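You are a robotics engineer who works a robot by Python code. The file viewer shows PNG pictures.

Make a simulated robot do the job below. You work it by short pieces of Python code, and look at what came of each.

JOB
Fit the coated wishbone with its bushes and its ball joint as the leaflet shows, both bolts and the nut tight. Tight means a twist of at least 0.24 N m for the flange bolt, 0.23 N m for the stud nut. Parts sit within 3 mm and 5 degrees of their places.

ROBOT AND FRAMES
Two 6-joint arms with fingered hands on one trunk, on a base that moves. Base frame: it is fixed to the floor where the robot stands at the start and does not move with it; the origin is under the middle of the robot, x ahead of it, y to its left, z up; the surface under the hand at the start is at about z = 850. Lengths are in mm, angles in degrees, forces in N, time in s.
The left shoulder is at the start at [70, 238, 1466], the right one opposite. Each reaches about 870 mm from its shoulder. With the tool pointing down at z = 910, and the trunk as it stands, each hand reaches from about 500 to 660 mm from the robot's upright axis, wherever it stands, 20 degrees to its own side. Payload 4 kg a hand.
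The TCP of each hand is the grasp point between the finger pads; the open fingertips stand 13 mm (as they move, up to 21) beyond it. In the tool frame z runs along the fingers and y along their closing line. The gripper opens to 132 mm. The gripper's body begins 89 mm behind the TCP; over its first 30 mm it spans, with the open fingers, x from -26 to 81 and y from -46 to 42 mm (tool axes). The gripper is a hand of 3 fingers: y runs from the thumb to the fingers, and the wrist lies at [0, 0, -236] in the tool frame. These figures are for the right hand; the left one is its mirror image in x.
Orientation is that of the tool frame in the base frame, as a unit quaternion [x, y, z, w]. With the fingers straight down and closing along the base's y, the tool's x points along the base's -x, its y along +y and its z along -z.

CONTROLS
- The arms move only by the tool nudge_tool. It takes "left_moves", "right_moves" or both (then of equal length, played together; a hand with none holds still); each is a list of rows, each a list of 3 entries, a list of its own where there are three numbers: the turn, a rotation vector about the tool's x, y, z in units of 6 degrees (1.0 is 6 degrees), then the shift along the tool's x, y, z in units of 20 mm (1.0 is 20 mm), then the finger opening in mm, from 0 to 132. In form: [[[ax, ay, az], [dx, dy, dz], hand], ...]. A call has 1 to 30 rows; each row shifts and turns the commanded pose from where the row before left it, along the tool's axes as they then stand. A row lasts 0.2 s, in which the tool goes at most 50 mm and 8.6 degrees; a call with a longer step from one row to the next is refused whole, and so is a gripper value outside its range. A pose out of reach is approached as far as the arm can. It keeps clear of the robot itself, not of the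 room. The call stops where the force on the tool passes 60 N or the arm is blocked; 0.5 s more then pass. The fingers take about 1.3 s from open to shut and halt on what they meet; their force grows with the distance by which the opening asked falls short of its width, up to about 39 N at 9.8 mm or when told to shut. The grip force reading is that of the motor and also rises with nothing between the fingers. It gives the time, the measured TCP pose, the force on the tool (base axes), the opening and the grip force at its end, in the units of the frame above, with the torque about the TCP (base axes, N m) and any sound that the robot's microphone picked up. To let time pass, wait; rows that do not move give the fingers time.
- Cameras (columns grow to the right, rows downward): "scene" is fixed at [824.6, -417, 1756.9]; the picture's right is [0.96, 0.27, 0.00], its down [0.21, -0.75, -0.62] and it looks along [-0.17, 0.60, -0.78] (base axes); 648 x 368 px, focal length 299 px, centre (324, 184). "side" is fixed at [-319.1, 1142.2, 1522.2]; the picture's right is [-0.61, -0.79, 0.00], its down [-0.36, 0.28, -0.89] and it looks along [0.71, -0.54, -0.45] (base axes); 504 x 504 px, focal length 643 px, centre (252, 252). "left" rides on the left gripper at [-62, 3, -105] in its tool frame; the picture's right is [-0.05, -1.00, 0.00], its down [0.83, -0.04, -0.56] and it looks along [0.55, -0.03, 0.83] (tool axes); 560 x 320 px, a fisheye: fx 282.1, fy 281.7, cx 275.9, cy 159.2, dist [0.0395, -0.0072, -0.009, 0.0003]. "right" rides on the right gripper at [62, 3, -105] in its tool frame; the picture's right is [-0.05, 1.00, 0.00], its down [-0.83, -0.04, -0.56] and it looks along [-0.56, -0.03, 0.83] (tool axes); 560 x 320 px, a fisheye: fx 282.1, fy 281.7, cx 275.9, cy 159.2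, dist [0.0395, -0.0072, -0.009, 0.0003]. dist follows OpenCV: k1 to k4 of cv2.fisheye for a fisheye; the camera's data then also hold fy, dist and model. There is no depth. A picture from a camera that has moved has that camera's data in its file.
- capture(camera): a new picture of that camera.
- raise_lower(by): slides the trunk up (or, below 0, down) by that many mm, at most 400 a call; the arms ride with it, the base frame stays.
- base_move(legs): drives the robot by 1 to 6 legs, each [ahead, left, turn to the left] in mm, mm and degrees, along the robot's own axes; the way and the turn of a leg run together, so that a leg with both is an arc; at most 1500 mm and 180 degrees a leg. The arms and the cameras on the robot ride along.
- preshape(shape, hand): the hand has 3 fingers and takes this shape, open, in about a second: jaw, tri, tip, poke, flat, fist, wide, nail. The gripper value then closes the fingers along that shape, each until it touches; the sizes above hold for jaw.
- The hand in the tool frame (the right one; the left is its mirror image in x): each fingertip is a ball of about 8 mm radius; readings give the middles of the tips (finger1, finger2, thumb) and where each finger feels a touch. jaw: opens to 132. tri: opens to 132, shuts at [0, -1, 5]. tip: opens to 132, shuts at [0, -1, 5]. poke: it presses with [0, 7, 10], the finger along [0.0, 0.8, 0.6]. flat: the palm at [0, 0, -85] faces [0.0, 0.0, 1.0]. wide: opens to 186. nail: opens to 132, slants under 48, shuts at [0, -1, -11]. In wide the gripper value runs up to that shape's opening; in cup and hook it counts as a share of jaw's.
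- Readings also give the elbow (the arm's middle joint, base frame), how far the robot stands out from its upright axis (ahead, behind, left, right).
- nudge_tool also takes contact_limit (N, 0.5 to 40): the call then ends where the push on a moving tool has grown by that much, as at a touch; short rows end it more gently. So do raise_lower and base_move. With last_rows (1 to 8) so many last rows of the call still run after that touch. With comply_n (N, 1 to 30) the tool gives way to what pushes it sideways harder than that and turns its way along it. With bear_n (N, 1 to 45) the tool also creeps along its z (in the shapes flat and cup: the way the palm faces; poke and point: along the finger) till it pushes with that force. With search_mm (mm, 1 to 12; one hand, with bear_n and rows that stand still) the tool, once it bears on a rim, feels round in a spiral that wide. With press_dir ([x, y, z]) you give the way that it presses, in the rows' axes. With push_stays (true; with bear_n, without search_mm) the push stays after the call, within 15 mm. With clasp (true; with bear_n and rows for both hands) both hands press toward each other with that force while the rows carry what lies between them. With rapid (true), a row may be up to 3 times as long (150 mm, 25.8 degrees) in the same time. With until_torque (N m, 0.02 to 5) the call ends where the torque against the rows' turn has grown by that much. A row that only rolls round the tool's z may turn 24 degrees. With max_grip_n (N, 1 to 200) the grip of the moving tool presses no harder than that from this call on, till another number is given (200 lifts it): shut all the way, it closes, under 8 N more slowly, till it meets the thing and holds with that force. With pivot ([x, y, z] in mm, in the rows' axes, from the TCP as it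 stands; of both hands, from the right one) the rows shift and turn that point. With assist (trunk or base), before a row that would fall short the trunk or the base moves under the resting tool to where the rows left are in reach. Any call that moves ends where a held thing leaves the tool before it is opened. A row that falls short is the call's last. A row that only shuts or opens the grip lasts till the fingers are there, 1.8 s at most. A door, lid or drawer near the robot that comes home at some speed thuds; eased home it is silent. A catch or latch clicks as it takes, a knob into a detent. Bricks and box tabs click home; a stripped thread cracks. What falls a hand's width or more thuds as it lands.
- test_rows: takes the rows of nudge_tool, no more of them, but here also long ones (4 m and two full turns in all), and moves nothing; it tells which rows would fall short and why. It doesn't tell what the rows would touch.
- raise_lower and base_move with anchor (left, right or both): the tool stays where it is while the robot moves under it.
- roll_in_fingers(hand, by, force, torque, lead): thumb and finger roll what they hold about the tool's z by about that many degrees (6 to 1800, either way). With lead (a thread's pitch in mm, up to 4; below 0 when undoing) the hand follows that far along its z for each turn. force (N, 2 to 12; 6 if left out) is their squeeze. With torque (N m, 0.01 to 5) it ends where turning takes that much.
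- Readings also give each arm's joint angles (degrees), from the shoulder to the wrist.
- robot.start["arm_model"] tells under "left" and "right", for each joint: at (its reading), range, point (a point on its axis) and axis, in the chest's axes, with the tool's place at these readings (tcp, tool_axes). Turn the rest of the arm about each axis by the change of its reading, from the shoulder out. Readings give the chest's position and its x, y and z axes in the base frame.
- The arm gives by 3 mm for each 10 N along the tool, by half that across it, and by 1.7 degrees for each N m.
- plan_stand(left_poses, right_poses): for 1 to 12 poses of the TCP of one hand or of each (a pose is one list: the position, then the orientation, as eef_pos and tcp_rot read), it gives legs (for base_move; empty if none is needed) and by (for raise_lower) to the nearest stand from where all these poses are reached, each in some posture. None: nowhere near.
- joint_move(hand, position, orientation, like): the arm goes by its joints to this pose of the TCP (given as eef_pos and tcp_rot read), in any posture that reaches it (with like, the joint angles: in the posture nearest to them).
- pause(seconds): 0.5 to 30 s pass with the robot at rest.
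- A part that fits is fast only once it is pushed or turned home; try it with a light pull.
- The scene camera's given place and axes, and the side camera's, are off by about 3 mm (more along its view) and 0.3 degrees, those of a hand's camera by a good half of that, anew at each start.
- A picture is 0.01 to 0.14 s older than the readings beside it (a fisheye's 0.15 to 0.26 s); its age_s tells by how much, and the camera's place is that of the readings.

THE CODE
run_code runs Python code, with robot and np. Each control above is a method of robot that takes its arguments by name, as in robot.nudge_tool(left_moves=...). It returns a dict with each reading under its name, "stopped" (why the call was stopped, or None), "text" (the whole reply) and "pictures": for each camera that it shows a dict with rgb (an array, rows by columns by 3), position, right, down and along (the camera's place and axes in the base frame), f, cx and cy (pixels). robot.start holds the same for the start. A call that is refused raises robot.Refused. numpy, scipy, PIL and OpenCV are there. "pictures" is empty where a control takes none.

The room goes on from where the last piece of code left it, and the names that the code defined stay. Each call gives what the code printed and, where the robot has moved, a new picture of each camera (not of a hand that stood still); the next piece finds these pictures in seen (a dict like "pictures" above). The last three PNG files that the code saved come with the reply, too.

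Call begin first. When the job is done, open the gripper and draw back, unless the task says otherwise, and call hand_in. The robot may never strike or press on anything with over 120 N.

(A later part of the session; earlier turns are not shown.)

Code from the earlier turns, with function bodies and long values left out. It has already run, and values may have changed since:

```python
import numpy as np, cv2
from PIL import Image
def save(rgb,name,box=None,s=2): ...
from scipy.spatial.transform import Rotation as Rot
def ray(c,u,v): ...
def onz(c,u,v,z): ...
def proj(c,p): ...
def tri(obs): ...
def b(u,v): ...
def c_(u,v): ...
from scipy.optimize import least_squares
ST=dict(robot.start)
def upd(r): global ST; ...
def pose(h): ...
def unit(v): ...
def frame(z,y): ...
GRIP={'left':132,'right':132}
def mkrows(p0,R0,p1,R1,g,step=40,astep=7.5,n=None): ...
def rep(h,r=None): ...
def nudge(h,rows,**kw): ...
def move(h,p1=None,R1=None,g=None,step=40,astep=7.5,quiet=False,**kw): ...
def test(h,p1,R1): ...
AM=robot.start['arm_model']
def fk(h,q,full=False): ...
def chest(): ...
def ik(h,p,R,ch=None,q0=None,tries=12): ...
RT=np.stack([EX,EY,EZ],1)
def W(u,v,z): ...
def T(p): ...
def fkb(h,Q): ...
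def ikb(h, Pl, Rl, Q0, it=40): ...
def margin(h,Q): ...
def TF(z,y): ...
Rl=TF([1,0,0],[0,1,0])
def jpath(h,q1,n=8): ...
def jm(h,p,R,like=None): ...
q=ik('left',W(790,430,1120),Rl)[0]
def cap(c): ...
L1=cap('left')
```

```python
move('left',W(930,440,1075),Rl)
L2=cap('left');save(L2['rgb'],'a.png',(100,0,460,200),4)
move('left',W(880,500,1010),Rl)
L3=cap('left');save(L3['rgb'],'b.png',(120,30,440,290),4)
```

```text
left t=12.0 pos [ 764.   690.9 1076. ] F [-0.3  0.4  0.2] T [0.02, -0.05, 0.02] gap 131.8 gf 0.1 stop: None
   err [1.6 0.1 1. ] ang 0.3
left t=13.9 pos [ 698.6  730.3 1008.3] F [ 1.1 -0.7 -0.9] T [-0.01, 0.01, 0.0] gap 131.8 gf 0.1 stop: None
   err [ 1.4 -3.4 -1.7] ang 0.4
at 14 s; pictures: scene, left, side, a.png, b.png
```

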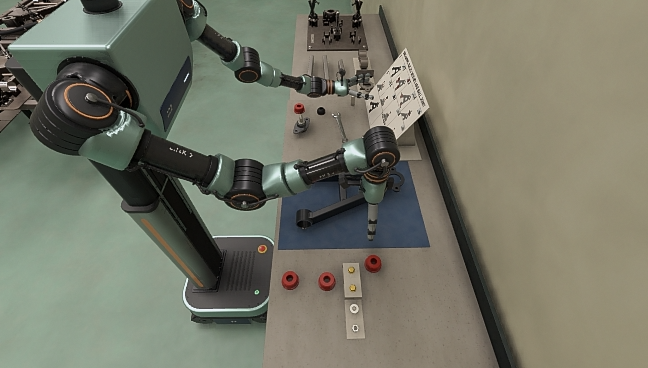

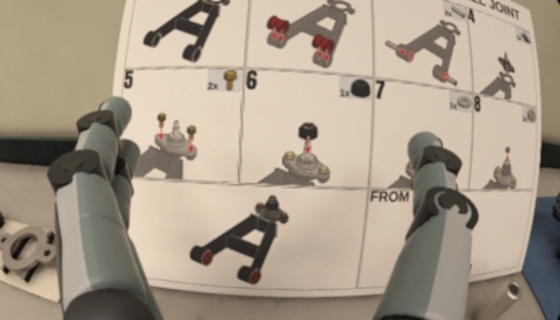

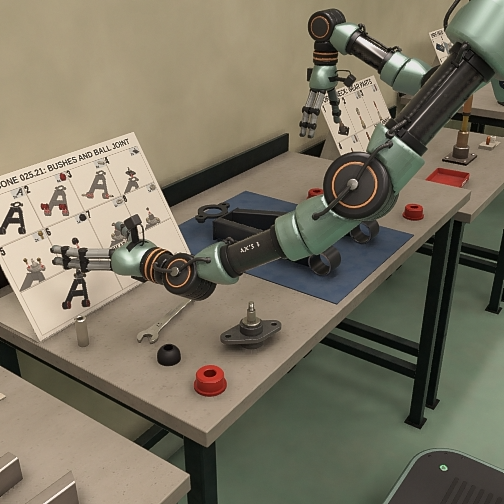

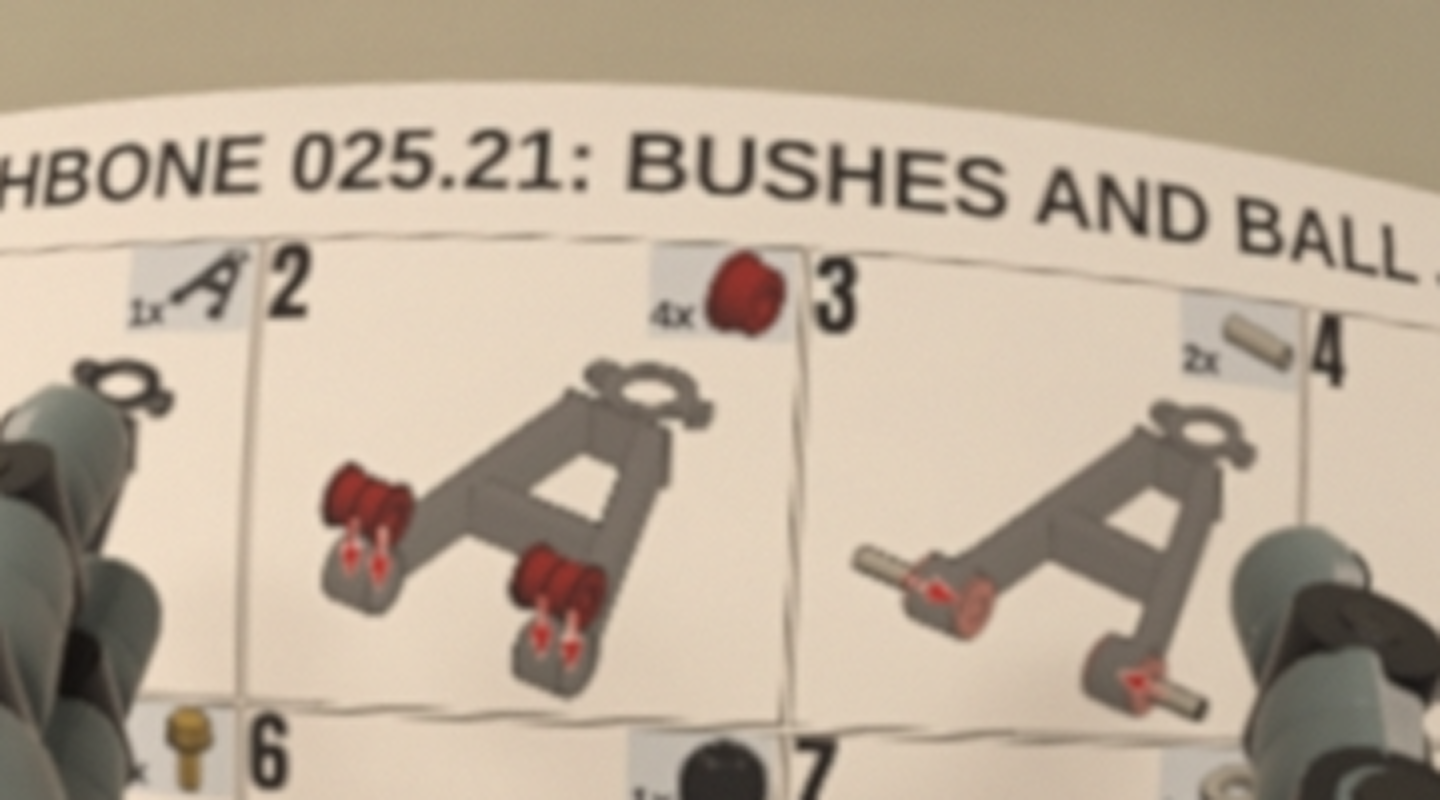

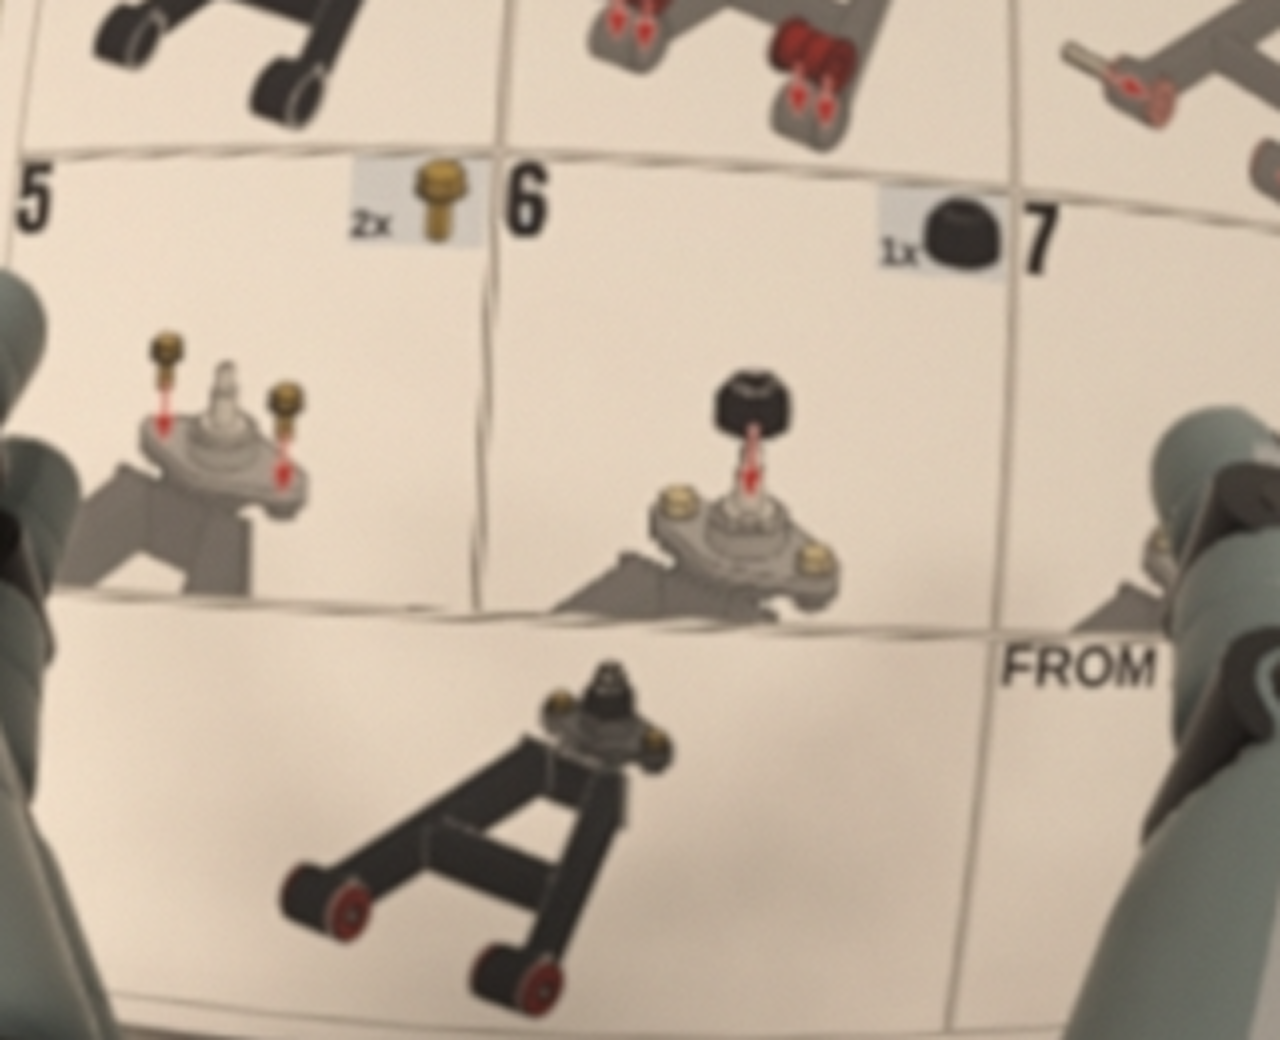

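```python
save(L3['rgb'],'leaf3.png',None,2)
move('left',W(800,450,1120),Rl)
def shape(h,s):
    r=upd(robot.preshape(shape=s,hand=h));GRIP[h]=ST[h+'_finger_gap'];return r
def grip(h,g,n=1,**kw):
    r=nudge(h,[[[0,0,0],[0,0,0],float(g)]]*n,**kw);return r
for s in('tri','tip','nail'):
    shape('left',s);print(s,ST['left_fingertips'],ST['left_finger_gap'])
    for g in(44,16,0):
        r=grip('left',g);print('  ',g,ST['left_fingertips'],ST['left_finger_gap'],ST['left_grip_force'])
        if g==16: save(r['pictures']['side']['rgb'] if r['pictures'] else cap('side')['rgb'],s+'.png',(60,120,260,260),4)
print(r['text'])
```

```text
left t=15.4 pos [ 633.7  665.6 1118.5] F [-0.2 -1.1  0.3] T [0.0, 0.03, 0.0] gap 131.8 gf 0.1 stop: None
   err [-1.4  2.9 -1.5] ang 0.2
tri [[-11.5, 74.2, 5.3], [11.9, 73.0, 5.2], [-0.3, -74.8, 4.3]] 131.8
   44 [[-11.8, 29.7, 4.6], [12.0, 29.8, 5.2], [0.3, -30.3, 5.3]] 44.6 0.1
   16 [[-12.6, 15.4, 5.1], [12.8, 14.7, 5.2], [0.5, -15.3, 3.8]] 15.8 0.1
   0 [[-12.2, 2.9, 3.4], [12.5, 3.1, 3.9], [0.5, -2.7, 2.3]] 0.0 38.7
tip [[-12.9, 69.3, 6.7], [12.5, 69.0, 7.3], [-0.7, -69.9, 7.4]] 132.2
   44 [[-10.9, 29.3, 4.6], [11.8, 28.0, 4.6], [-0.5, -30.1, 4.0]] 43.3 0.0
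   16 [[-11.8, 12.1, 3.4], [11.4, 12.2, 4.3], [-0.1, -11.2, 2.0]] 14.2 0.2
   0 [[-12.0, 2.2, 3.3], [11.3, 2.4, 3.4], [-0.3, -1.6, 2.4]] 0.0 39.0
nail [[-11.9, 63.3, 9.0], [11.9, 63.6, 8.7], [-0.1, -70.3, 5.9]] 129.9
   44 [[-11.7, 27.1, -10.5], [12.4, 27.0, -11.5], [0.6, -29.6, -10.5]] 40.0 0.2
   16 [[-12.0, 13.0, -11.5], [12.5, 12.8, -12.4], [-0.2, -14.5, -12.6]] 14.0 0.0
   0 [[-12.1, 3.0, -12.3], [11.7, 3.6, -11.7], [-0.5, -3.8, -14.2]] 0.0 38.9
clock: 32.9
left_eef_pos: [633.7, 664.5, 1120.1]
left_tcp_rot: [-0.104, 0.7, 0.101, 0.699]
left_ft_force: [-0.1, 0.3, 0.5]
left_mean force: [0.05, -0.05, 0.02]
left_ft_torque: [0.01, -0.02, 0.02]
left_finger_gap: 0.0
left_grip_force: 38.9
left_shape: nail
left_fingertips: [[-12.1, 3.0, -12.3], [11.7, 3.6, -11.7], [-0.5, -3.8, -14.2]]
left_joint angles: [-10.7, 40.1, 0.0, 92.7, 51.5, 8.9, 78.5]
left_elbow: [109.8, 496.8, 1191.5]
right_eef_pos: [815.8, 48.4, 1078.7]
right_tcp_rot: [-0.145, 0.989, -0.001, -0.001]
right_ft_force: [0.4, -0.2, 0.2]
right_mean force: [0.08, 0.2, 0.11]
right_ft_torque: [0.01, -0.01, -0.01]
right_finger_gap: 131.8
right_grip_force: 0.1
right_shape: jaw
right_fingertips: [[12.2, 73.8, 5.2], [-12.4, 74.1, 4.5], [-0.5, -75.3, 4.1]]
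right_joint angles: [39.9, -6.5, 0.0, 74.5, -5.6, -114.5, -88.1]
right_elbow: [529.8, -50.1, 1213.7]
left joints allow a turn about the tool's z of: [250.0, -90.0]
trunk travel left (down, up): [-883.0, 57.0]
robot x, y, heading: [188.0, 54.4, 16.9]
stands out: [639.0, 269.0, 523.0, 297.0]
chest position: [190.6, 57.5, 1438.6]
chest axes: [[0.958, 0.2868, -0.0024], [-0.2868, 0.958, -0.001], [0.0021, 0.0016, 1.0]]
at 33 s; pictures: scene, left, side, tri.png, tip.png, nail.png
```

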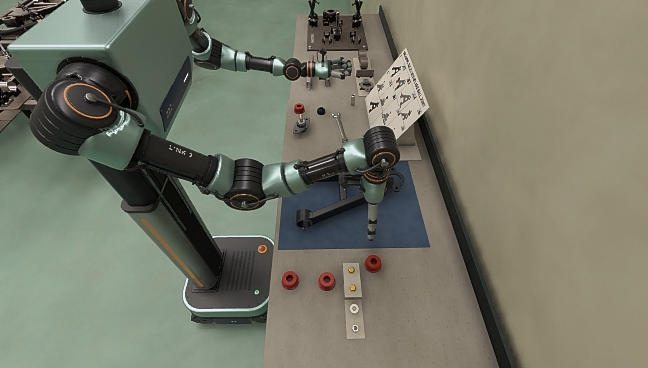

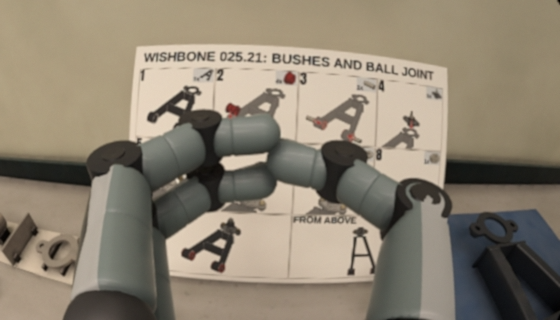

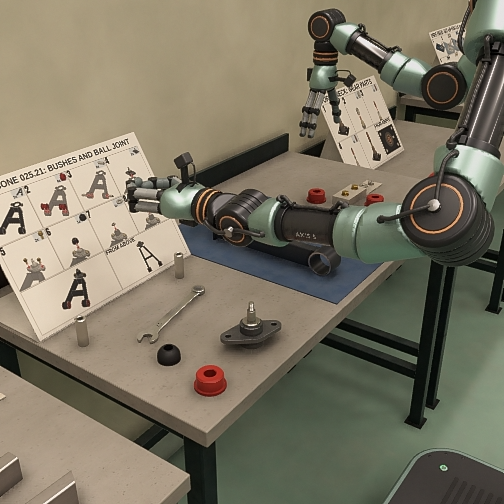

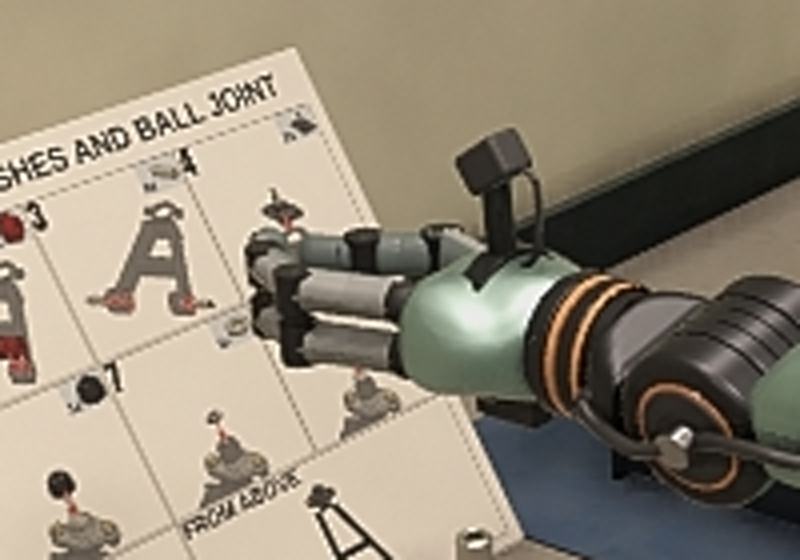

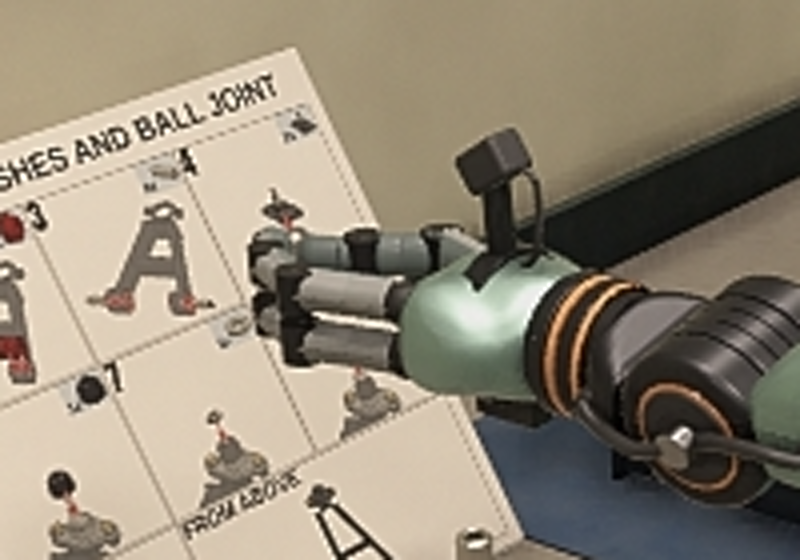

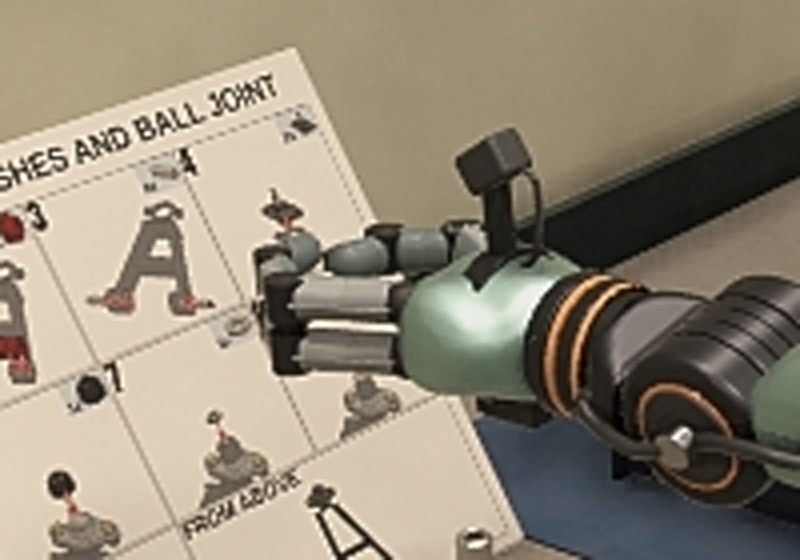

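```python
shape('left','jaw');grip('left',132)
def plan(h,p1,R1,n=12,p0=None,R0=None,q0=None,ch=None):
    # follow a straight path offline; returns worst error, least joint margin, end joints
    cp,cR=chest() if ch is None else ch
    if p0 is None: p0,R0=pose(h)
    q=np.array(ST[h+'_joint angles'] if q0 is None else q0,float)[None];rv=Rot.from_matrix(R0.T@R1).as_rotvec();we=0;wm=999
    for s in np.linspace(0,1,n+1)[1:]:
        p=p0+(p1-p0)*s;R=R0@Rot.from_rotvec(rv*s).as_matrix()
        q,e=ikb(h,(cR.T@(p-cp))[None],(cR.T@R)[None],q,15);we=max(we,e[0]);wm=min(wm,margin(h,q)[0])
    return round(we,1),round(wm,1),q[0]
def Rdown(yaw): # tool straight down, y axis at yaw degrees from +u
    return TF([0,0,-1],[np.cos(np.radians(yaw)),np.sin(np.radians(yaw)),0])
def chain(h,poses,ch=None,q0=None,start=None):
    p0,R0=pose(h) if start is None else start
    for p,R in poses:
        e,m,q0=plan(h,p,R,p0=p0,R0=R0,q0=q0,ch=ch);print('  ',T(p),'err',e,'margin',m,q0);p0,R0=p,R
chain('left',[(W(700,470,1020),Rdown(90)),(W(620,470,980),Rdown(90)),(W(620,470,980),Rdown(0)),(W(620,470,980),Rdown(-90)),(W(620,470,980),Rdown(-170))])
```

```text
[ 700.  470. 1020.] err 406.8 margin 0.0 [ 10.3  45.2   0.  114.8 164.  115.  -70.7]
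   [620. 470. 980.] err 473.2 margin 0.0 [-25.4  89.1   0.  143.7 164.   78.2 -31. ]
   [620. 470. 980.] err 446.9 margin 0.0 [ -25.3   88.8    0.   143.6  164.    78.2 -122.5]
   [620. 470. 980.] err 446.9 margin 0.0 [ -32.1   96.1    0.   123.8  164.    25.7 -172. ]
   [620. 470. 980.] err 272.1 margin 0.0 [ -66.   134.7    0.    93.3  128.8  -21.6 -163.4]
at 34 s; pictures: scene, left, side
```

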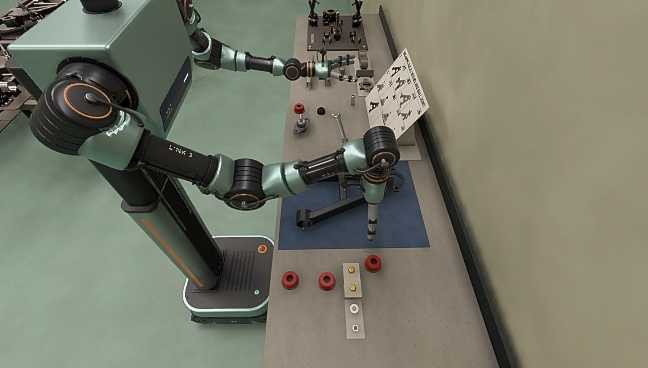

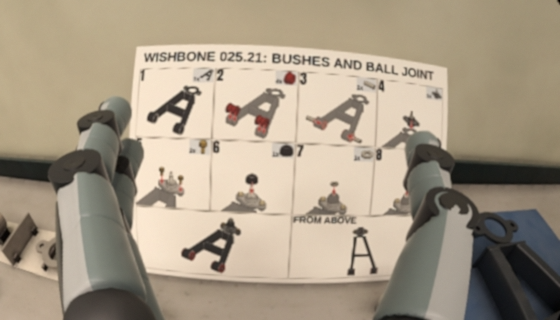

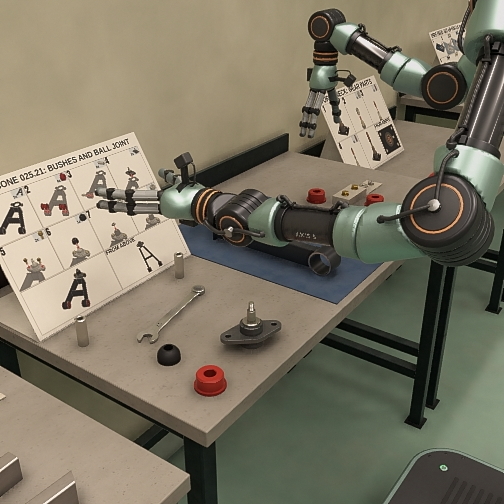

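```python
def sols(h,p,R,ch=None,N=40):
    cp,cR=chest() if ch is None else ch
    rg=np.array(AM[h]['range']);Q0=np.random.RandomState(1).uniform(rg[:,0],rg[:,1],(N,7))
    Q,e=ikb(h,np.tile(cR.T@(p-cp),(N,1)),np.tile(cR.T@R,(N,1,1)),Q0,60);out=[]
    for q in Q[e<1.5]:
        if not any(np.abs(q-o).max()<3 for o in out): out.append(q)
    return out
ss=sols('left',W(680,470,1020),Rdown(90));print(ss)
q=[s for s in ss if s[5]<0][0];jpath('left',q)
chain('left',[(W(620,470,980),Rdown(90)),(W(620,470,980),Rdown(0)),(W(620,470,980),Rdown(-90)),(W(620,470,980),Rdown(-170))],q0=q,start=(W(680,470,1020),Rdown(90)))
```

```text
[array([  17.1,   38.6,    0. ,   84.8,   37.8, -103. ,   86.9]), array([-64.9, 141.4,   0. ,  84.8, 147.4, -29.4,  83.5]), array([-64.9, 141.4,   0. ,  84.8, -32.6,  29.4, -96.5]), array([  17.1,   38.6,    0. ,   84.8, -142.2,  103. ,  -93.1])]
  tcp [ 795.8  449.6 1123.4] wrist [ 559.4  450.2 1122.9] elbow [ 250.4  441.5 1192.8]
  tcp [ 809.1  444.  1091.7] wrist [ 577.1  452.8 1136.4] elbow [ 265.3  440.6 1191.7]
  tcp [ 812.9  441.7 1062.2] wrist [ 594.2  455.4 1150.8] elbow [ 280.2  439.8 1191.4]
  tcp [ 807.6  442.6 1036.6] wrist [ 610.5  457.9 1166.3] elbow [ 295.2  438.9 1192. ]
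  tcp [ 794.   446.3 1016.8] wrist [ 626.1  460.4 1182.6] elbow [ 310.2  438.1 1193.5]
  tcp [ 773.   451.8 1004.1] wrist [ 640.9  462.9 1199.8] elbow [ 325.   437.2 1195.9]
  tcp [746.  458.3 999.9] wrist [ 654.8  465.3 1217.9] elbow [ 339.8  436.3 1199.3]
  tcp [ 714.4  464.7 1005. ] wrist [ 667.9  467.7 1236.8] elbow [ 354.3  435.4 1203.5]
  tcp [ 680.  470. 1020.] wrist [ 679.9  470.  1256.4] elbow [ 368.7  434.6 1208.6]
   [620. 470. 980.] err 0.0 margin 12.6 [  1.7  45.4   0.   93.3  45.5 -94.   92.6]
   [620. 470. 980.] err 0.0 margin 21.0 [  1.7  45.4   0.   93.3  45.5 -94.    2.6]
   [620. 470. 980.] err 0.0 margin 21.0 [  1.7  45.3   0.   93.3  45.5 -94.  -87.4]
   [620. 470. 980.] err 0.0 margin 4.6 [   1.7   45.3    0.    93.3   45.5  -94.  -167.4]
at 34 s; pictures: none, as the robot has not moved
```

```python
jm('left',W(680,470,1020),Rdown(90),q)
V={}
def shot(h,name=None):
    r=upd(robot.capture(camera=h));c=dict(r['pictures'][h]);c['tp'],c['tR']=pose(h);c['hand']=h;c['tips']=np.array(ST[h+'_fingertips'])
    if name: V[name]=c
    return c
def mosaic(names,fn,s=1.5,cols=2):
    ims=[cv2.resize(V[n]['rgb'] if isinstance(n,str) else n,None,fx=s,fy=s,interpolation=cv2.INTER_CUBIC) for n in names]
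    while len(ims)%cols: ims.append(ims[0]*0)
    Image.fromarray(np.vstack([np.hstack(ims[i:i+cols]) for i in range(0,len(ims),cols)])).save(fn)
move('left',W(660,480,985),Rdown(90));robot.pause(seconds=.5);shot('left','l1')
move('left',W(620,470,985),Rdown(0));robot.pause(seconds=.5);shot('left','l2')
move('left',W(570,480,985),Rdown(-90));robot.pause(seconds=.5);shot('left','l3')
move('left',W(600,490,985),Rdown(-160));robot.pause(seconds=.5);shot('left','l4')
mosaic(['l1','l2','l3','l4'],'a.png')
for n in V: print(V[n]['tR'].T@(V[n]['position']-V[n]['tp']))
```

```text
left t=37.8 pos [ 514.2  646.5 1021.3] F [-0.3  0.5 -0.4] T [0.01, 0.01, 0.05] gap 132.3 gf 0.1 stop: None
   q [15.8, 39.4, 0.0, 87.0, 39.0, -103.1, 88.3] T [ 679.6  469.6 1021.3]
left t=39.3 pos [494.2 651.3 983.1] F [0.2 0.5 0.9] T [-0.02, -0.01, 0.0] gap 132.3 gf 0.1 stop: None
   err [ 1.8  0.5 -1.9] ang 0.3
left t=42.8 pos [455.3 630.1 986.3] F [-0.3  0.3  0.7] T [-0.03, -0.01, 0.01] gap 132.3 gf 0.0 stop: None
   err [-1.8  0.5  1.3] ang 0.5
left t=46.2 pos [406.6 624.6 983.9] F [-0.3 -1.4  0.4] T [-0.02, 0.0, 0.01] gap 132.3 gf 0.1 stop: None
   err [ 0.3 -0.1 -1.1] ang 0.2
left t=49.0 pos [432.4 641.9 985.3] F [ 0.  -0.1  0.3] T [-0.02, 0.06, 0.0] gap 132.3 gf 0.0 stop: None
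   err [ 0.3 -1.   0.3] ang 0.2
[ -61.8    3.7 -103.9]
[ -61.     5.  -103.2]
[ -60.6    2.5 -105.1]
[ -63.6    3.  -103.3]
at 50 s; pictures: scene, left, side, a.png
```

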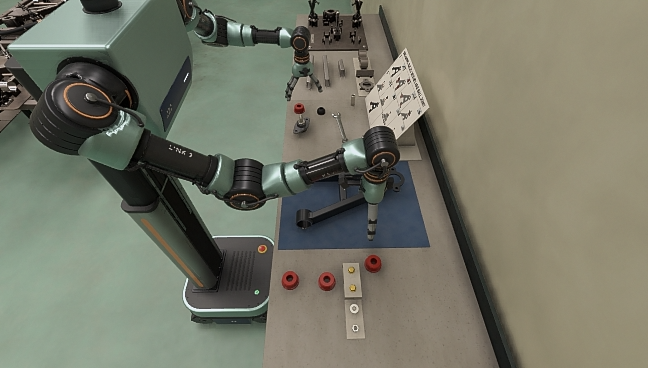

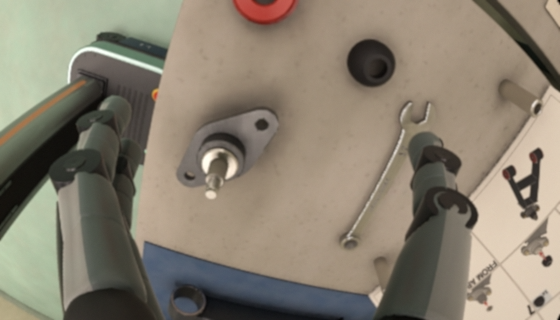

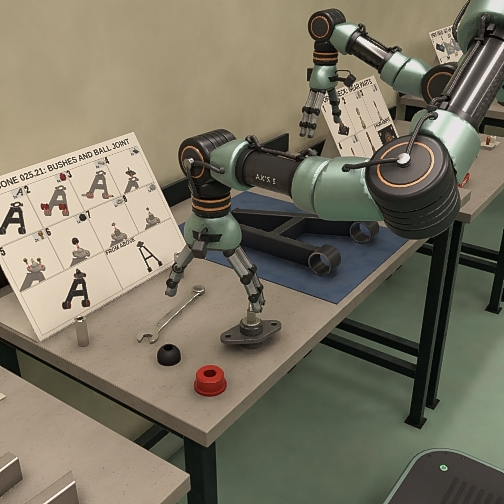

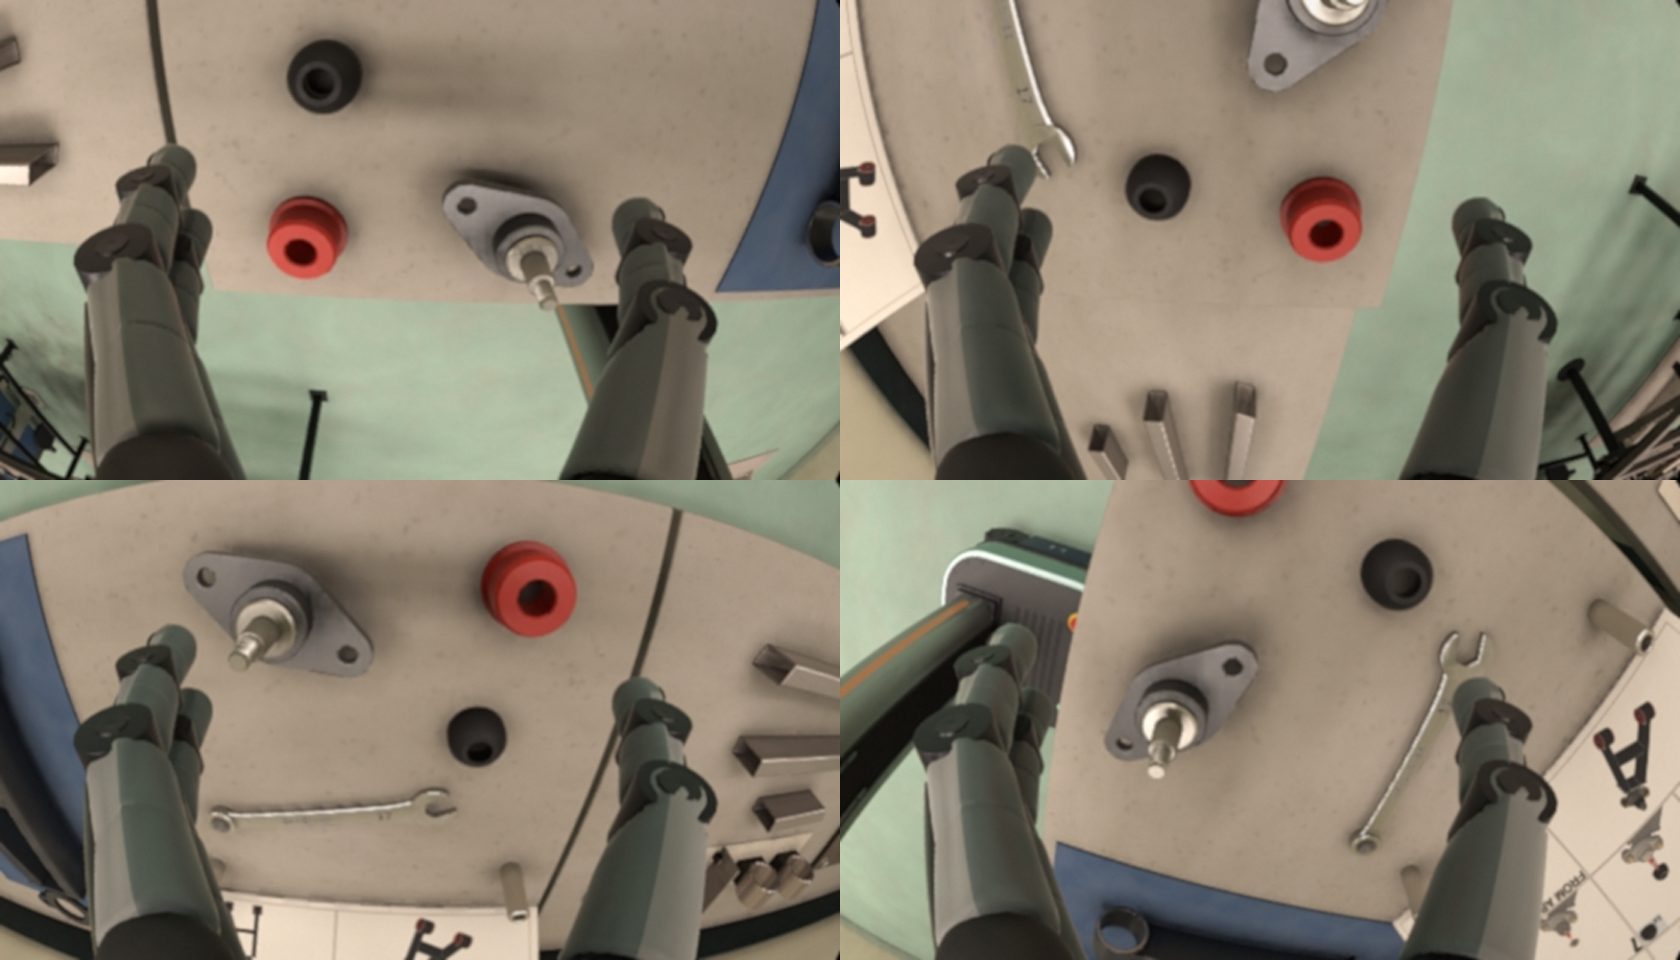

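```python
from scipy import ndimage as ndi
def camR(c): return np.stack([c['right'],c['down'],c['along']],1)
def ortho(c,u0,u1,v0,v1,z,res=0.5,img=None):
    us=np.arange(u0,u1,res);vs=np.arange(v0,v1,res)
    # picture: up = +u, right = -v
    U,Vv=np.meshgrid(us[::-1],vs[::-1],indexing='ij')
    Pw=np.stack([U.ravel(),Vv.ravel(),np.full(U.size,z)],1)@RT.T
    uv=proj(c,Pw).astype(np.float32).reshape(U.shape+(2,))
    return cv2.remap(c['rgb'] if img is None else img,uv[...,0],uv[...,1],cv2.INTER_CUBIC),uv,U,Vv
def tablemask(c):
    im=c['rgb'].astype(np.float32);g=im.mean(2)
    m=(im[...,0]-im[...,2]>8)&(im[...,0]-im[...,1]>3)&(im[...,0]-im[...,1]<35)&(g>70)&(g<200)
    gs=cv2.GaussianBlur(g,(0,0),2);gr=np.hypot(*np.gradient(gs));m&=gr<2.5
    m=ndi.binary_erosion(m,iterations=4)
    hp=cv2.GaussianBlur(g,(0,0),.8)-cv2.GaussianBlur(g,(0,0),2.5)
    return (hp*m).astype(np.float32),m.astype(np.float32)
def matches(names,box,z=852,ps=56,sr=14):
    O={}
    for n in names:
        hp,m=tablemask(V[n]);a,uv,U,Vv=ortho(V[n],*box,z,.5,hp);mm=ortho(V[n],*box,z,.5,m)[0];O[n]=(a,mm,uv)
    out=[]
    for i,n1 in enumerate(names):
        for n2 in names[i+1:]:
            a,ma,uva=O[n1];bb,mb,uvb=O[n2];cnt=0
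            for y in range(sr,a.shape[0]-ps-sr,ps//2):
                for x in range(sr,a.shape[1]-ps-sr,ps//2):
                    if ma[y:y+ps,x:x+ps].mean()<.85 or mb[y:y+ps,x:x+ps].mean()<.85: continue
                    r=cv2.matchTemplate(bb[y-sr:y+ps+sr,x-sr:x+ps+sr],a[y:y+ps,x:x+ps],cv2.TM_CCOEFF_NORMED)
                    j,k=np.unravel_index(r.argmax(),r.shape)
                    if r.max()<.5 or j in(0,2*sr) or k in(0,2*sr): continue
                    dj=j+(r[j-1,k]-r[j+1,k])/(2*(r[j-1,k]-2*r[j,k]+r[j+1,k]))-sr;dk=k+(r[j,k-1]-r[j,k+1])/(2*(r[j,k-1]-2*r[j,k]+r[j,k+1]))-sr
                    cy,cx=y+ps//2,x+ps//2
                    p2=[ndi.map_coordinates(uvb[...,t],[[cy+dj],[cx+dk]],order=1)[0] for t in(0,1)]
                    out.append((n1,uva[cy,cx].astype(float),n2,np.array(p2,float),dj/2,dk/2));cnt+=1
            if cnt: print(n1,n2,cnt,'median shift mm',np.median([o[4:] for o in out[-cnt:]],0),'sd',np.std([o[4:] for o in out[-cnt:]],0))
    return out
ML=matches(['l1','l2','l3','l4'],(500,800,300,600))
for n in V: print(np.round(V[n]['tR'].T@camR(V[n]),4).tolist())
```

```text
l1 l2 45 median shift mm [-2.1  0.3] sd [0.2 0.3]
l1 l3 57 median shift mm [0.1 2.5] sd [0.5 0.4]
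l1 l4 77 median shift mm [3.2 1.1] sd [0.2 0.3]
l2 l3 61 median shift mm [2.3 1.9] sd [0.3 0.3]
l2 l4 61 median shift mm [5.5 0.7] sd [0.2 0.2]
l3 l4 100 median shift mm [ 3.6 -1.5] sd [0.6 0.5]
[[-0.0494, 0.8309, 0.5542], [-0.9988, -0.0413, -0.027], [0.0005, -0.5549, 0.8319]]
[[-0.0564, 0.8311, 0.5534], [-0.9984, -0.0464, -0.0321], [-0.0011, -0.5543, 0.8324]]
[[-0.0548, 0.8313, 0.553], [-0.9985, -0.0459, -0.03], [0.0004, -0.5538, 0.8327]]
[[-0.0526, 0.8315, 0.553], [-0.9986, -0.0433, -0.03], [-0.0011, -0.5538, 0.8326]]
at 50 s; pictures: none, as the robot has not moved
```

```python
MOUNT={'left':np.zeros(6),'right':np.zeros(6)}
def corr(c,m=None):
    m=MOUNT[c['hand']] if m is None else m
    d=dict(c);R=camR(c);d['position']=c['position']+R@m[:3];R2=R@Rot.from_rotvec(np.radians(m[3:6])).as_matrix()
    d['right'],d['down'],d['along']=R2.T;return d
def rays(c,uv):
    uv=np.atleast_2d(uv);xd=(uv[:,0]-c['cx'])/c['f'];yd=(uv[:,1]-c['cy'])/c['fy'];td=np.hypot(xd,yd)+1e-12;k=c['dist'];t=td.copy()
    for _ in range(8): t-=(t*(1+k[0]*t**2+k[1]*t**4+k[2]*t**6+k[3]*t**8)-td)/(1+3*k[0]*t**2+5*k[1]*t**4+7*k[2]*t**6+9*k[3]*t**8)
    return np.stack([xd*np.sin(t)/td,yd*np.sin(t)/td,np.cos(t)],1)@camR(c).T
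def ba(M,sp=.15):
    names=sorted({m[0] for m in M}|{m[2] for m in M})
    A=np.array([m[1] for m in M]);B=np.array([m[3] for m in M]);na=np.array([m[0] for m in M]);nb=np.array([m[2] for m in M])
    def f(x):
        Pa=np.zeros((len(M),3));Pb=Pa.copy()
        for i,n in enumerate(names):
            c=corr(V[n],x[:6]);o=c['position']+x[7+3*i:10+3*i]
            for Pp,UV,nn in((Pa,A,na),(Pb,B,nb)):
                s=nn==n
                if s.any(): d=rays(c,UV[s]);Pp[s]=o+d*((x[6]-o[2])/d[:,2])[:,None]
        return np.r_[((Pa-Pb)[:,:2]/.3).ravel(),x[:3]/2,x[3:6]/.2,x[7:]/sp]
    s=least_squares(f,np.r_[np.zeros(6),852,np.zeros(3*len(names))],loss='soft_l1')
    print('mount',np.round(s.x[:6],2).tolist(),'z',s.x[6],'rms',.3*np.sqrt(np.mean(s.fun[:2*len(M)]**2)),'sd',np.round(np.sqrt(np.diag(np.linalg.inv(s.jac.T@s.jac)))[:7],2).tolist());print(np.round(s.x[7:].reshape(-1,3),2).tolist())
    return s.x
x=ba(ML,.02);x=ba(ML,.7)
```

```text
mount [4.43, 29.48, -46.39, -0.01, -1.02, 1.77] z 903.0058984466656 rms 0.24237964893876693 sd [0.21, 2.66, 3.97, 0.02, 0.06, 0.08, 4.76]
[[-0.02, 0.02, 0.02], [0.01, -0.03, -0.02], [-0.03, 0.01, -1.12], [0.6, -0.01, 0.33]]
mount [5.49, 55.84, 1.76, -0.02, 0.09, 0.03] z 1029.628724586868 rms 0.08644020780094211 sd [0.73, 5.47, 3.07, 0.04, 0.13, 0.18, 16.25]
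[[-24.22, -0.35, 1.09], [0.28, -0.99, -0.63], [17.58, 0.35, -0.49], [-0.28, 0.99, 0.31]]
at 50 s; pictures: none, as the robot has not moved
```

```python
def ba(M,sp=.15,z0=None):
    names=sorted({m[0] for m in M}|{m[2] for m in M})
    A=np.array([m[1] for m in M]);B=np.array([m[3] for m in M]);na=np.array([m[0] for m in M]);nb=np.array([m[2] for m in M])
    def f(x):
        Pa=np.zeros((len(M),3));res=np.zeros((len(M),2));cs={}
        for i,n in enumerate(names):
            c=corr(V[n],x[:6]);c['position']=c['position']+x[7+3*i:10+3*i];cs[n]=c;o=c['position'];s=na==n
            if s.any(): d=rays(c,A[s]);Pa[s]=o+d*((x[6]-o[2])/d[:,2])[:,None]
        for n in names:
            s=nb==n
            if s.any(): res[s]=proj(cs[n],Pa[s])-B[s]
        res=res/.3;res=res/np.sqrt(1+np.abs(res)/2)
        return np.r_[res.ravel(),x[:3]/2,x[3:6]/.2,x[7:]/sp,0 if z0 is None else (x[6]-z0)/.3]
    s=least_squares(f,np.r_[np.zeros(6),852,np.zeros(3*len(names))])
    print('mount',np.round(s.x[:6],2).tolist(),'z %.2f'%s.x[6],'rms px %.3f'%(.3*np.sqrt(np.mean(s.fun[:2*len(M)]**2))),'sd',np.round(np.sqrt(np.diag(np.linalg.inv(s.jac.T@s.jac)))[:7],2).tolist());print(np.round(s.x[7:].reshape(-1,3),2).tolist())
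    return s.x
x=ba(ML,.02);x=ba(ML,.7)
```

```text
mount [4.52, 6.92, -10.75, 0.09, -1.08, 2.06] z 862.32 rms px 0.320 sd [0.17, 1.0, 1.47, 0.03, 0.04, 0.05, 1.8]
[[-0.1, 0.07, 0.04], [0.09, -0.06, -0.03], [-0.14, 0.04, -0.1], [0.15, -0.05, 0.09]]
mount [1.51, -0.53, -0.41, -0.03, 0.06, 0.08] z 850.03 rms px 0.173 sd [0.47, 1.6, 1.83, 0.02, 0.11, 0.16, 4.12]
[[-0.28, 0.94, 0.36], [-0.57, -0.67, 0.05], [-0.03, -0.32, -1.02], [0.88, 0.04, 0.61]]
at 50 s; pictures: none, as the robot has not moved
```

```python
def orth(A):
    U,_,Vt=np.linalg.svd(A);return U@Vt
NOM={'left':(np.array([-62,3.3,-104.3]),orth(np.mean([V[n]['tR'].T@camR(V[n]) for n in V],0)))}
for n in V: V[n]['raw']=(V[n]['position'].copy(),camR(V[n]).copy())
def blend(c,w):
    o,Rc=NOM[c['hand']];p=c['tp']+c['tR']@o;R=c['tR']@Rc
    c['position']=w*p+(1-w)*c['raw'][0];c['right'],c['down'],c['along']=orth(w*R+(1-w)*c['raw'][1]).T
for w in(0,.5,1):
    for n in V: blend(V[n],w)
    print('w',w);ba(ML,.7,850)
for i in range(4):
    c=shot('left');print(c['position'],c['tp'],np.round(c['along'],4).tolist(),ST['left_tcp_rot'],ST['left_joint angles'])
```

```text
w 0
mount [1.52, -0.54, -0.41, -0.03, 0.06, 0.07] z 850.00 rms px 0.173 sd [0.47, 0.55, 1.82, 0.02, 0.11, 0.16, 0.3]
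[[-0.28, 0.94, 0.36], [-0.57, -0.66, 0.04], [-0.03, -0.32, -1.01], [0.87, 0.04, 0.61]]
w 0.5
mount [1.36, -0.35, -0.94, -0.02, 0.06, 0.06] z 849.99 rms px 0.165 sd [0.47, 0.55, 1.82, 0.02, 0.11, 0.16, 0.3]
[[-0.47, 0.62, 0.46], [-0.34, -0.72, -0.25], [0.25, -0.26, -0.47], [0.57, 0.36, 0.33]]
w 1
mount [1.21, -0.13, -1.49, -0.0, 0.06, 0.04] z 849.97 rms px 0.195 sd [0.47, 0.55, 1.82, 0.02, 0.11, 0.16, 0.3]
[[-0.67, 0.28, 0.52], [-0.1, -0.78, -0.54], [0.52, -0.19, 0.1], [0.25, 0.69, 0.06]]
[ 391.9  690.8 1088.7] [432.4 641.9 985.3] [0.3555, -0.4227, -0.8336] [0.895, -0.446, -0.001, 0.0] [-5.0, 53.7, 0.0, 96.8, 53.3, -89.0, -154.3]
[ 391.9  690.8 1088.7] [432.4 641.9 985.3] [0.3555, -0.4227, -0.8336] [0.895, -0.446, -0.001, 0.0] [-5.0, 53.7, 0.0, 96.8, 53.3, -89.0, -154.3]
[ 391.9  690.8 1088.7] [432.4 641.9 985.3] [0.3555, -0.4227, -0.8336] [0.895, -0.446, -0.001, 0.0] [-5.0, 53.7, 0.0, 96.8, 53.3, -89.0, -154.3]
[ 391.9  690.8 1088.7] [432.4 641.9 985.3] [0.3555, -0.4227, -0.8336] [0.895, -0.446, -0.001, 0.0] [-5.0, 53.7, 0.0, 96.8, 53.3, -89.0, -154.3]
at 50 s; pictures: none, as the robot has not moved
```

```python
MOUNT['left']=np.array([1.36,-0.35,-0.94,-0.02,0.06,0.06])
for n in V: blend(V[n],.5)
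chain('right',[(W(720,-330,980),Rdown(90)),(W(700,-340,970),Rdown(180)),(W(740,-340,970),Rdown(260)),(W(700,-320,970),Rdown(180)),(W(700,-320,970),Rdown(90)),(W(700,-320,970),Rdown(10))])
```

```text
[ 720. -330.  980.] err 0.0 margin 1.1 [  21.8   13.4    0.    83.7   12.9 -105.7  -91.7]
   [ 700. -340.  970.] err 31.5 margin 0.0 [  17.8   15.7    0.    87.1   15.5 -105.  -172. ]
   [ 740. -340.  970.] err 319.1 margin 0.0 [  25.4   13.6    0.    76.3   12.5 -102.1 -172. ]
   [ 700. -320.  970.] err 295.0 margin 0.0 [  17.7   12.7    0.    88.1   12.6 -105.8 -172. ]
   [ 700. -320.  970.] err 3.9 margin 0.0 [  17.7   12.7    0.    88.1   12.5 -105.8  -90.6]
   [ 700. -320.  970.] err 0.0 margin 9.2 [  17.7   12.7    0.    88.1   12.5 -105.8  -10.6]
at 50 s; pictures: none, as the robot has not moved
```

```python
def shot(h,name=None,wait=True):
    if wait: robot.pause(seconds=.5)
    r=upd(robot.capture(camera=h));c=dict(r['pictures'][h]);c['tp'],c['tR']=pose(h);c['hand']=h;c['tips']=np.array(ST[h+'_fingertips'])
    c['raw']=(c['position'].copy(),camR(c).copy())
    if h in NOM: blend(c,.5)
    if name: V[name]=c
    return c
move('right',W(710,-320,975),Rdown(90));shot('right','r1')
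move('right',W(700,-300,975),Rdown(0));shot('right','r2')
move('right',W(735,-310,975),Rdown(-90));shot('right','r3')
move('right',W(735,-340,975),Rdown(-160));shot('right','r4')
rn=['r1','r2','r3','r4']
print([V[n]['tR'].T@(V[n]['position']-V[n]['tp']) for n in rn])
NOM['right']=(np.array([62,3.3,-104.3]),orth(np.mean([V[n]['tR'].T@camR(V[n]) for n in rn],0)))
for n in rn: blend(V[n],.5)
mosaic(rn,'a.png')
MR=matches(rn,(520,900,-520,-160));x=ba(MR,.4,850)
```

```text
right t=51.0 pos [ 770.6 -102.   973.9] F [-0.5 -0.3 -1. ] T [0.01, -0.04, -0.01] gap 131.8 gf 0.1 stop: None
   err [-1.7 -1.7 -1.1] ang 0.2
right t=54.8 pos [756.8 -84.9 976. ] F [ 0.3 -0.1  0.8] T [0.02, -0.03, -0.02] gap 131.8 gf 0.1 stop: None
   err [-0.1 -0.8  1. ] ang 0.4
right t=58.4 pos [794.7 -84.1 975.5] F [ 0.8 -0.2  0.7] T [0.01, 0.01, 0.0] gap 131.8 gf 0.0 stop: None
   err [ 1.4 -0.6  0.5] ang 0.5
right t=61.3 pos [ 800.3 -110.9  975.8] F [ 0.3 -0.5 -0.6] T [0.0, 0.0, 0.02] gap 131.8 gf 0.0 stop: None
   err [-1.7  1.3  0.8] ang 0.4
[array([  59.1,    4.6, -105. ]), array([  64.2,    5.1, -107.1]), array([  62. ,    1.5, -106.1]), array([  63.5,    2. , -104.3])]
r1 r2 52 median shift mm [-2.2 -6.1] sd [0.6 0.3]
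r1 r3 27 median shift mm [-6.5 -2.4] sd [0.1 0.2]
r1 r4 44 median shift mm [-5.   1.1] sd [0.5 0.4]
r2 r3 100 median shift mm [-4.7  2.8] sd [0.2 0.4]
r2 r4 79 median shift mm [-3.2  6.2] sd [0.3 0.3]
r3 r4 108 median shift mm [1.4 3.5] sd [0.5 0.5]
mount [0.34, 1.39, 1.68, -0.16, 0.15, 0.17] z 850.01 rms px 0.175 sd [0.35, 0.54, 1.82, 0.02, 0.11, 0.16, 0.3]
[[-0.05, 0.47, -0.86], [-0.07, -0.27, 0.48], [-0.28, 0.09, -0.28], [0.4, -0.29, 0.64]]
at 62 s; pictures: scene, right, side, a.png
```

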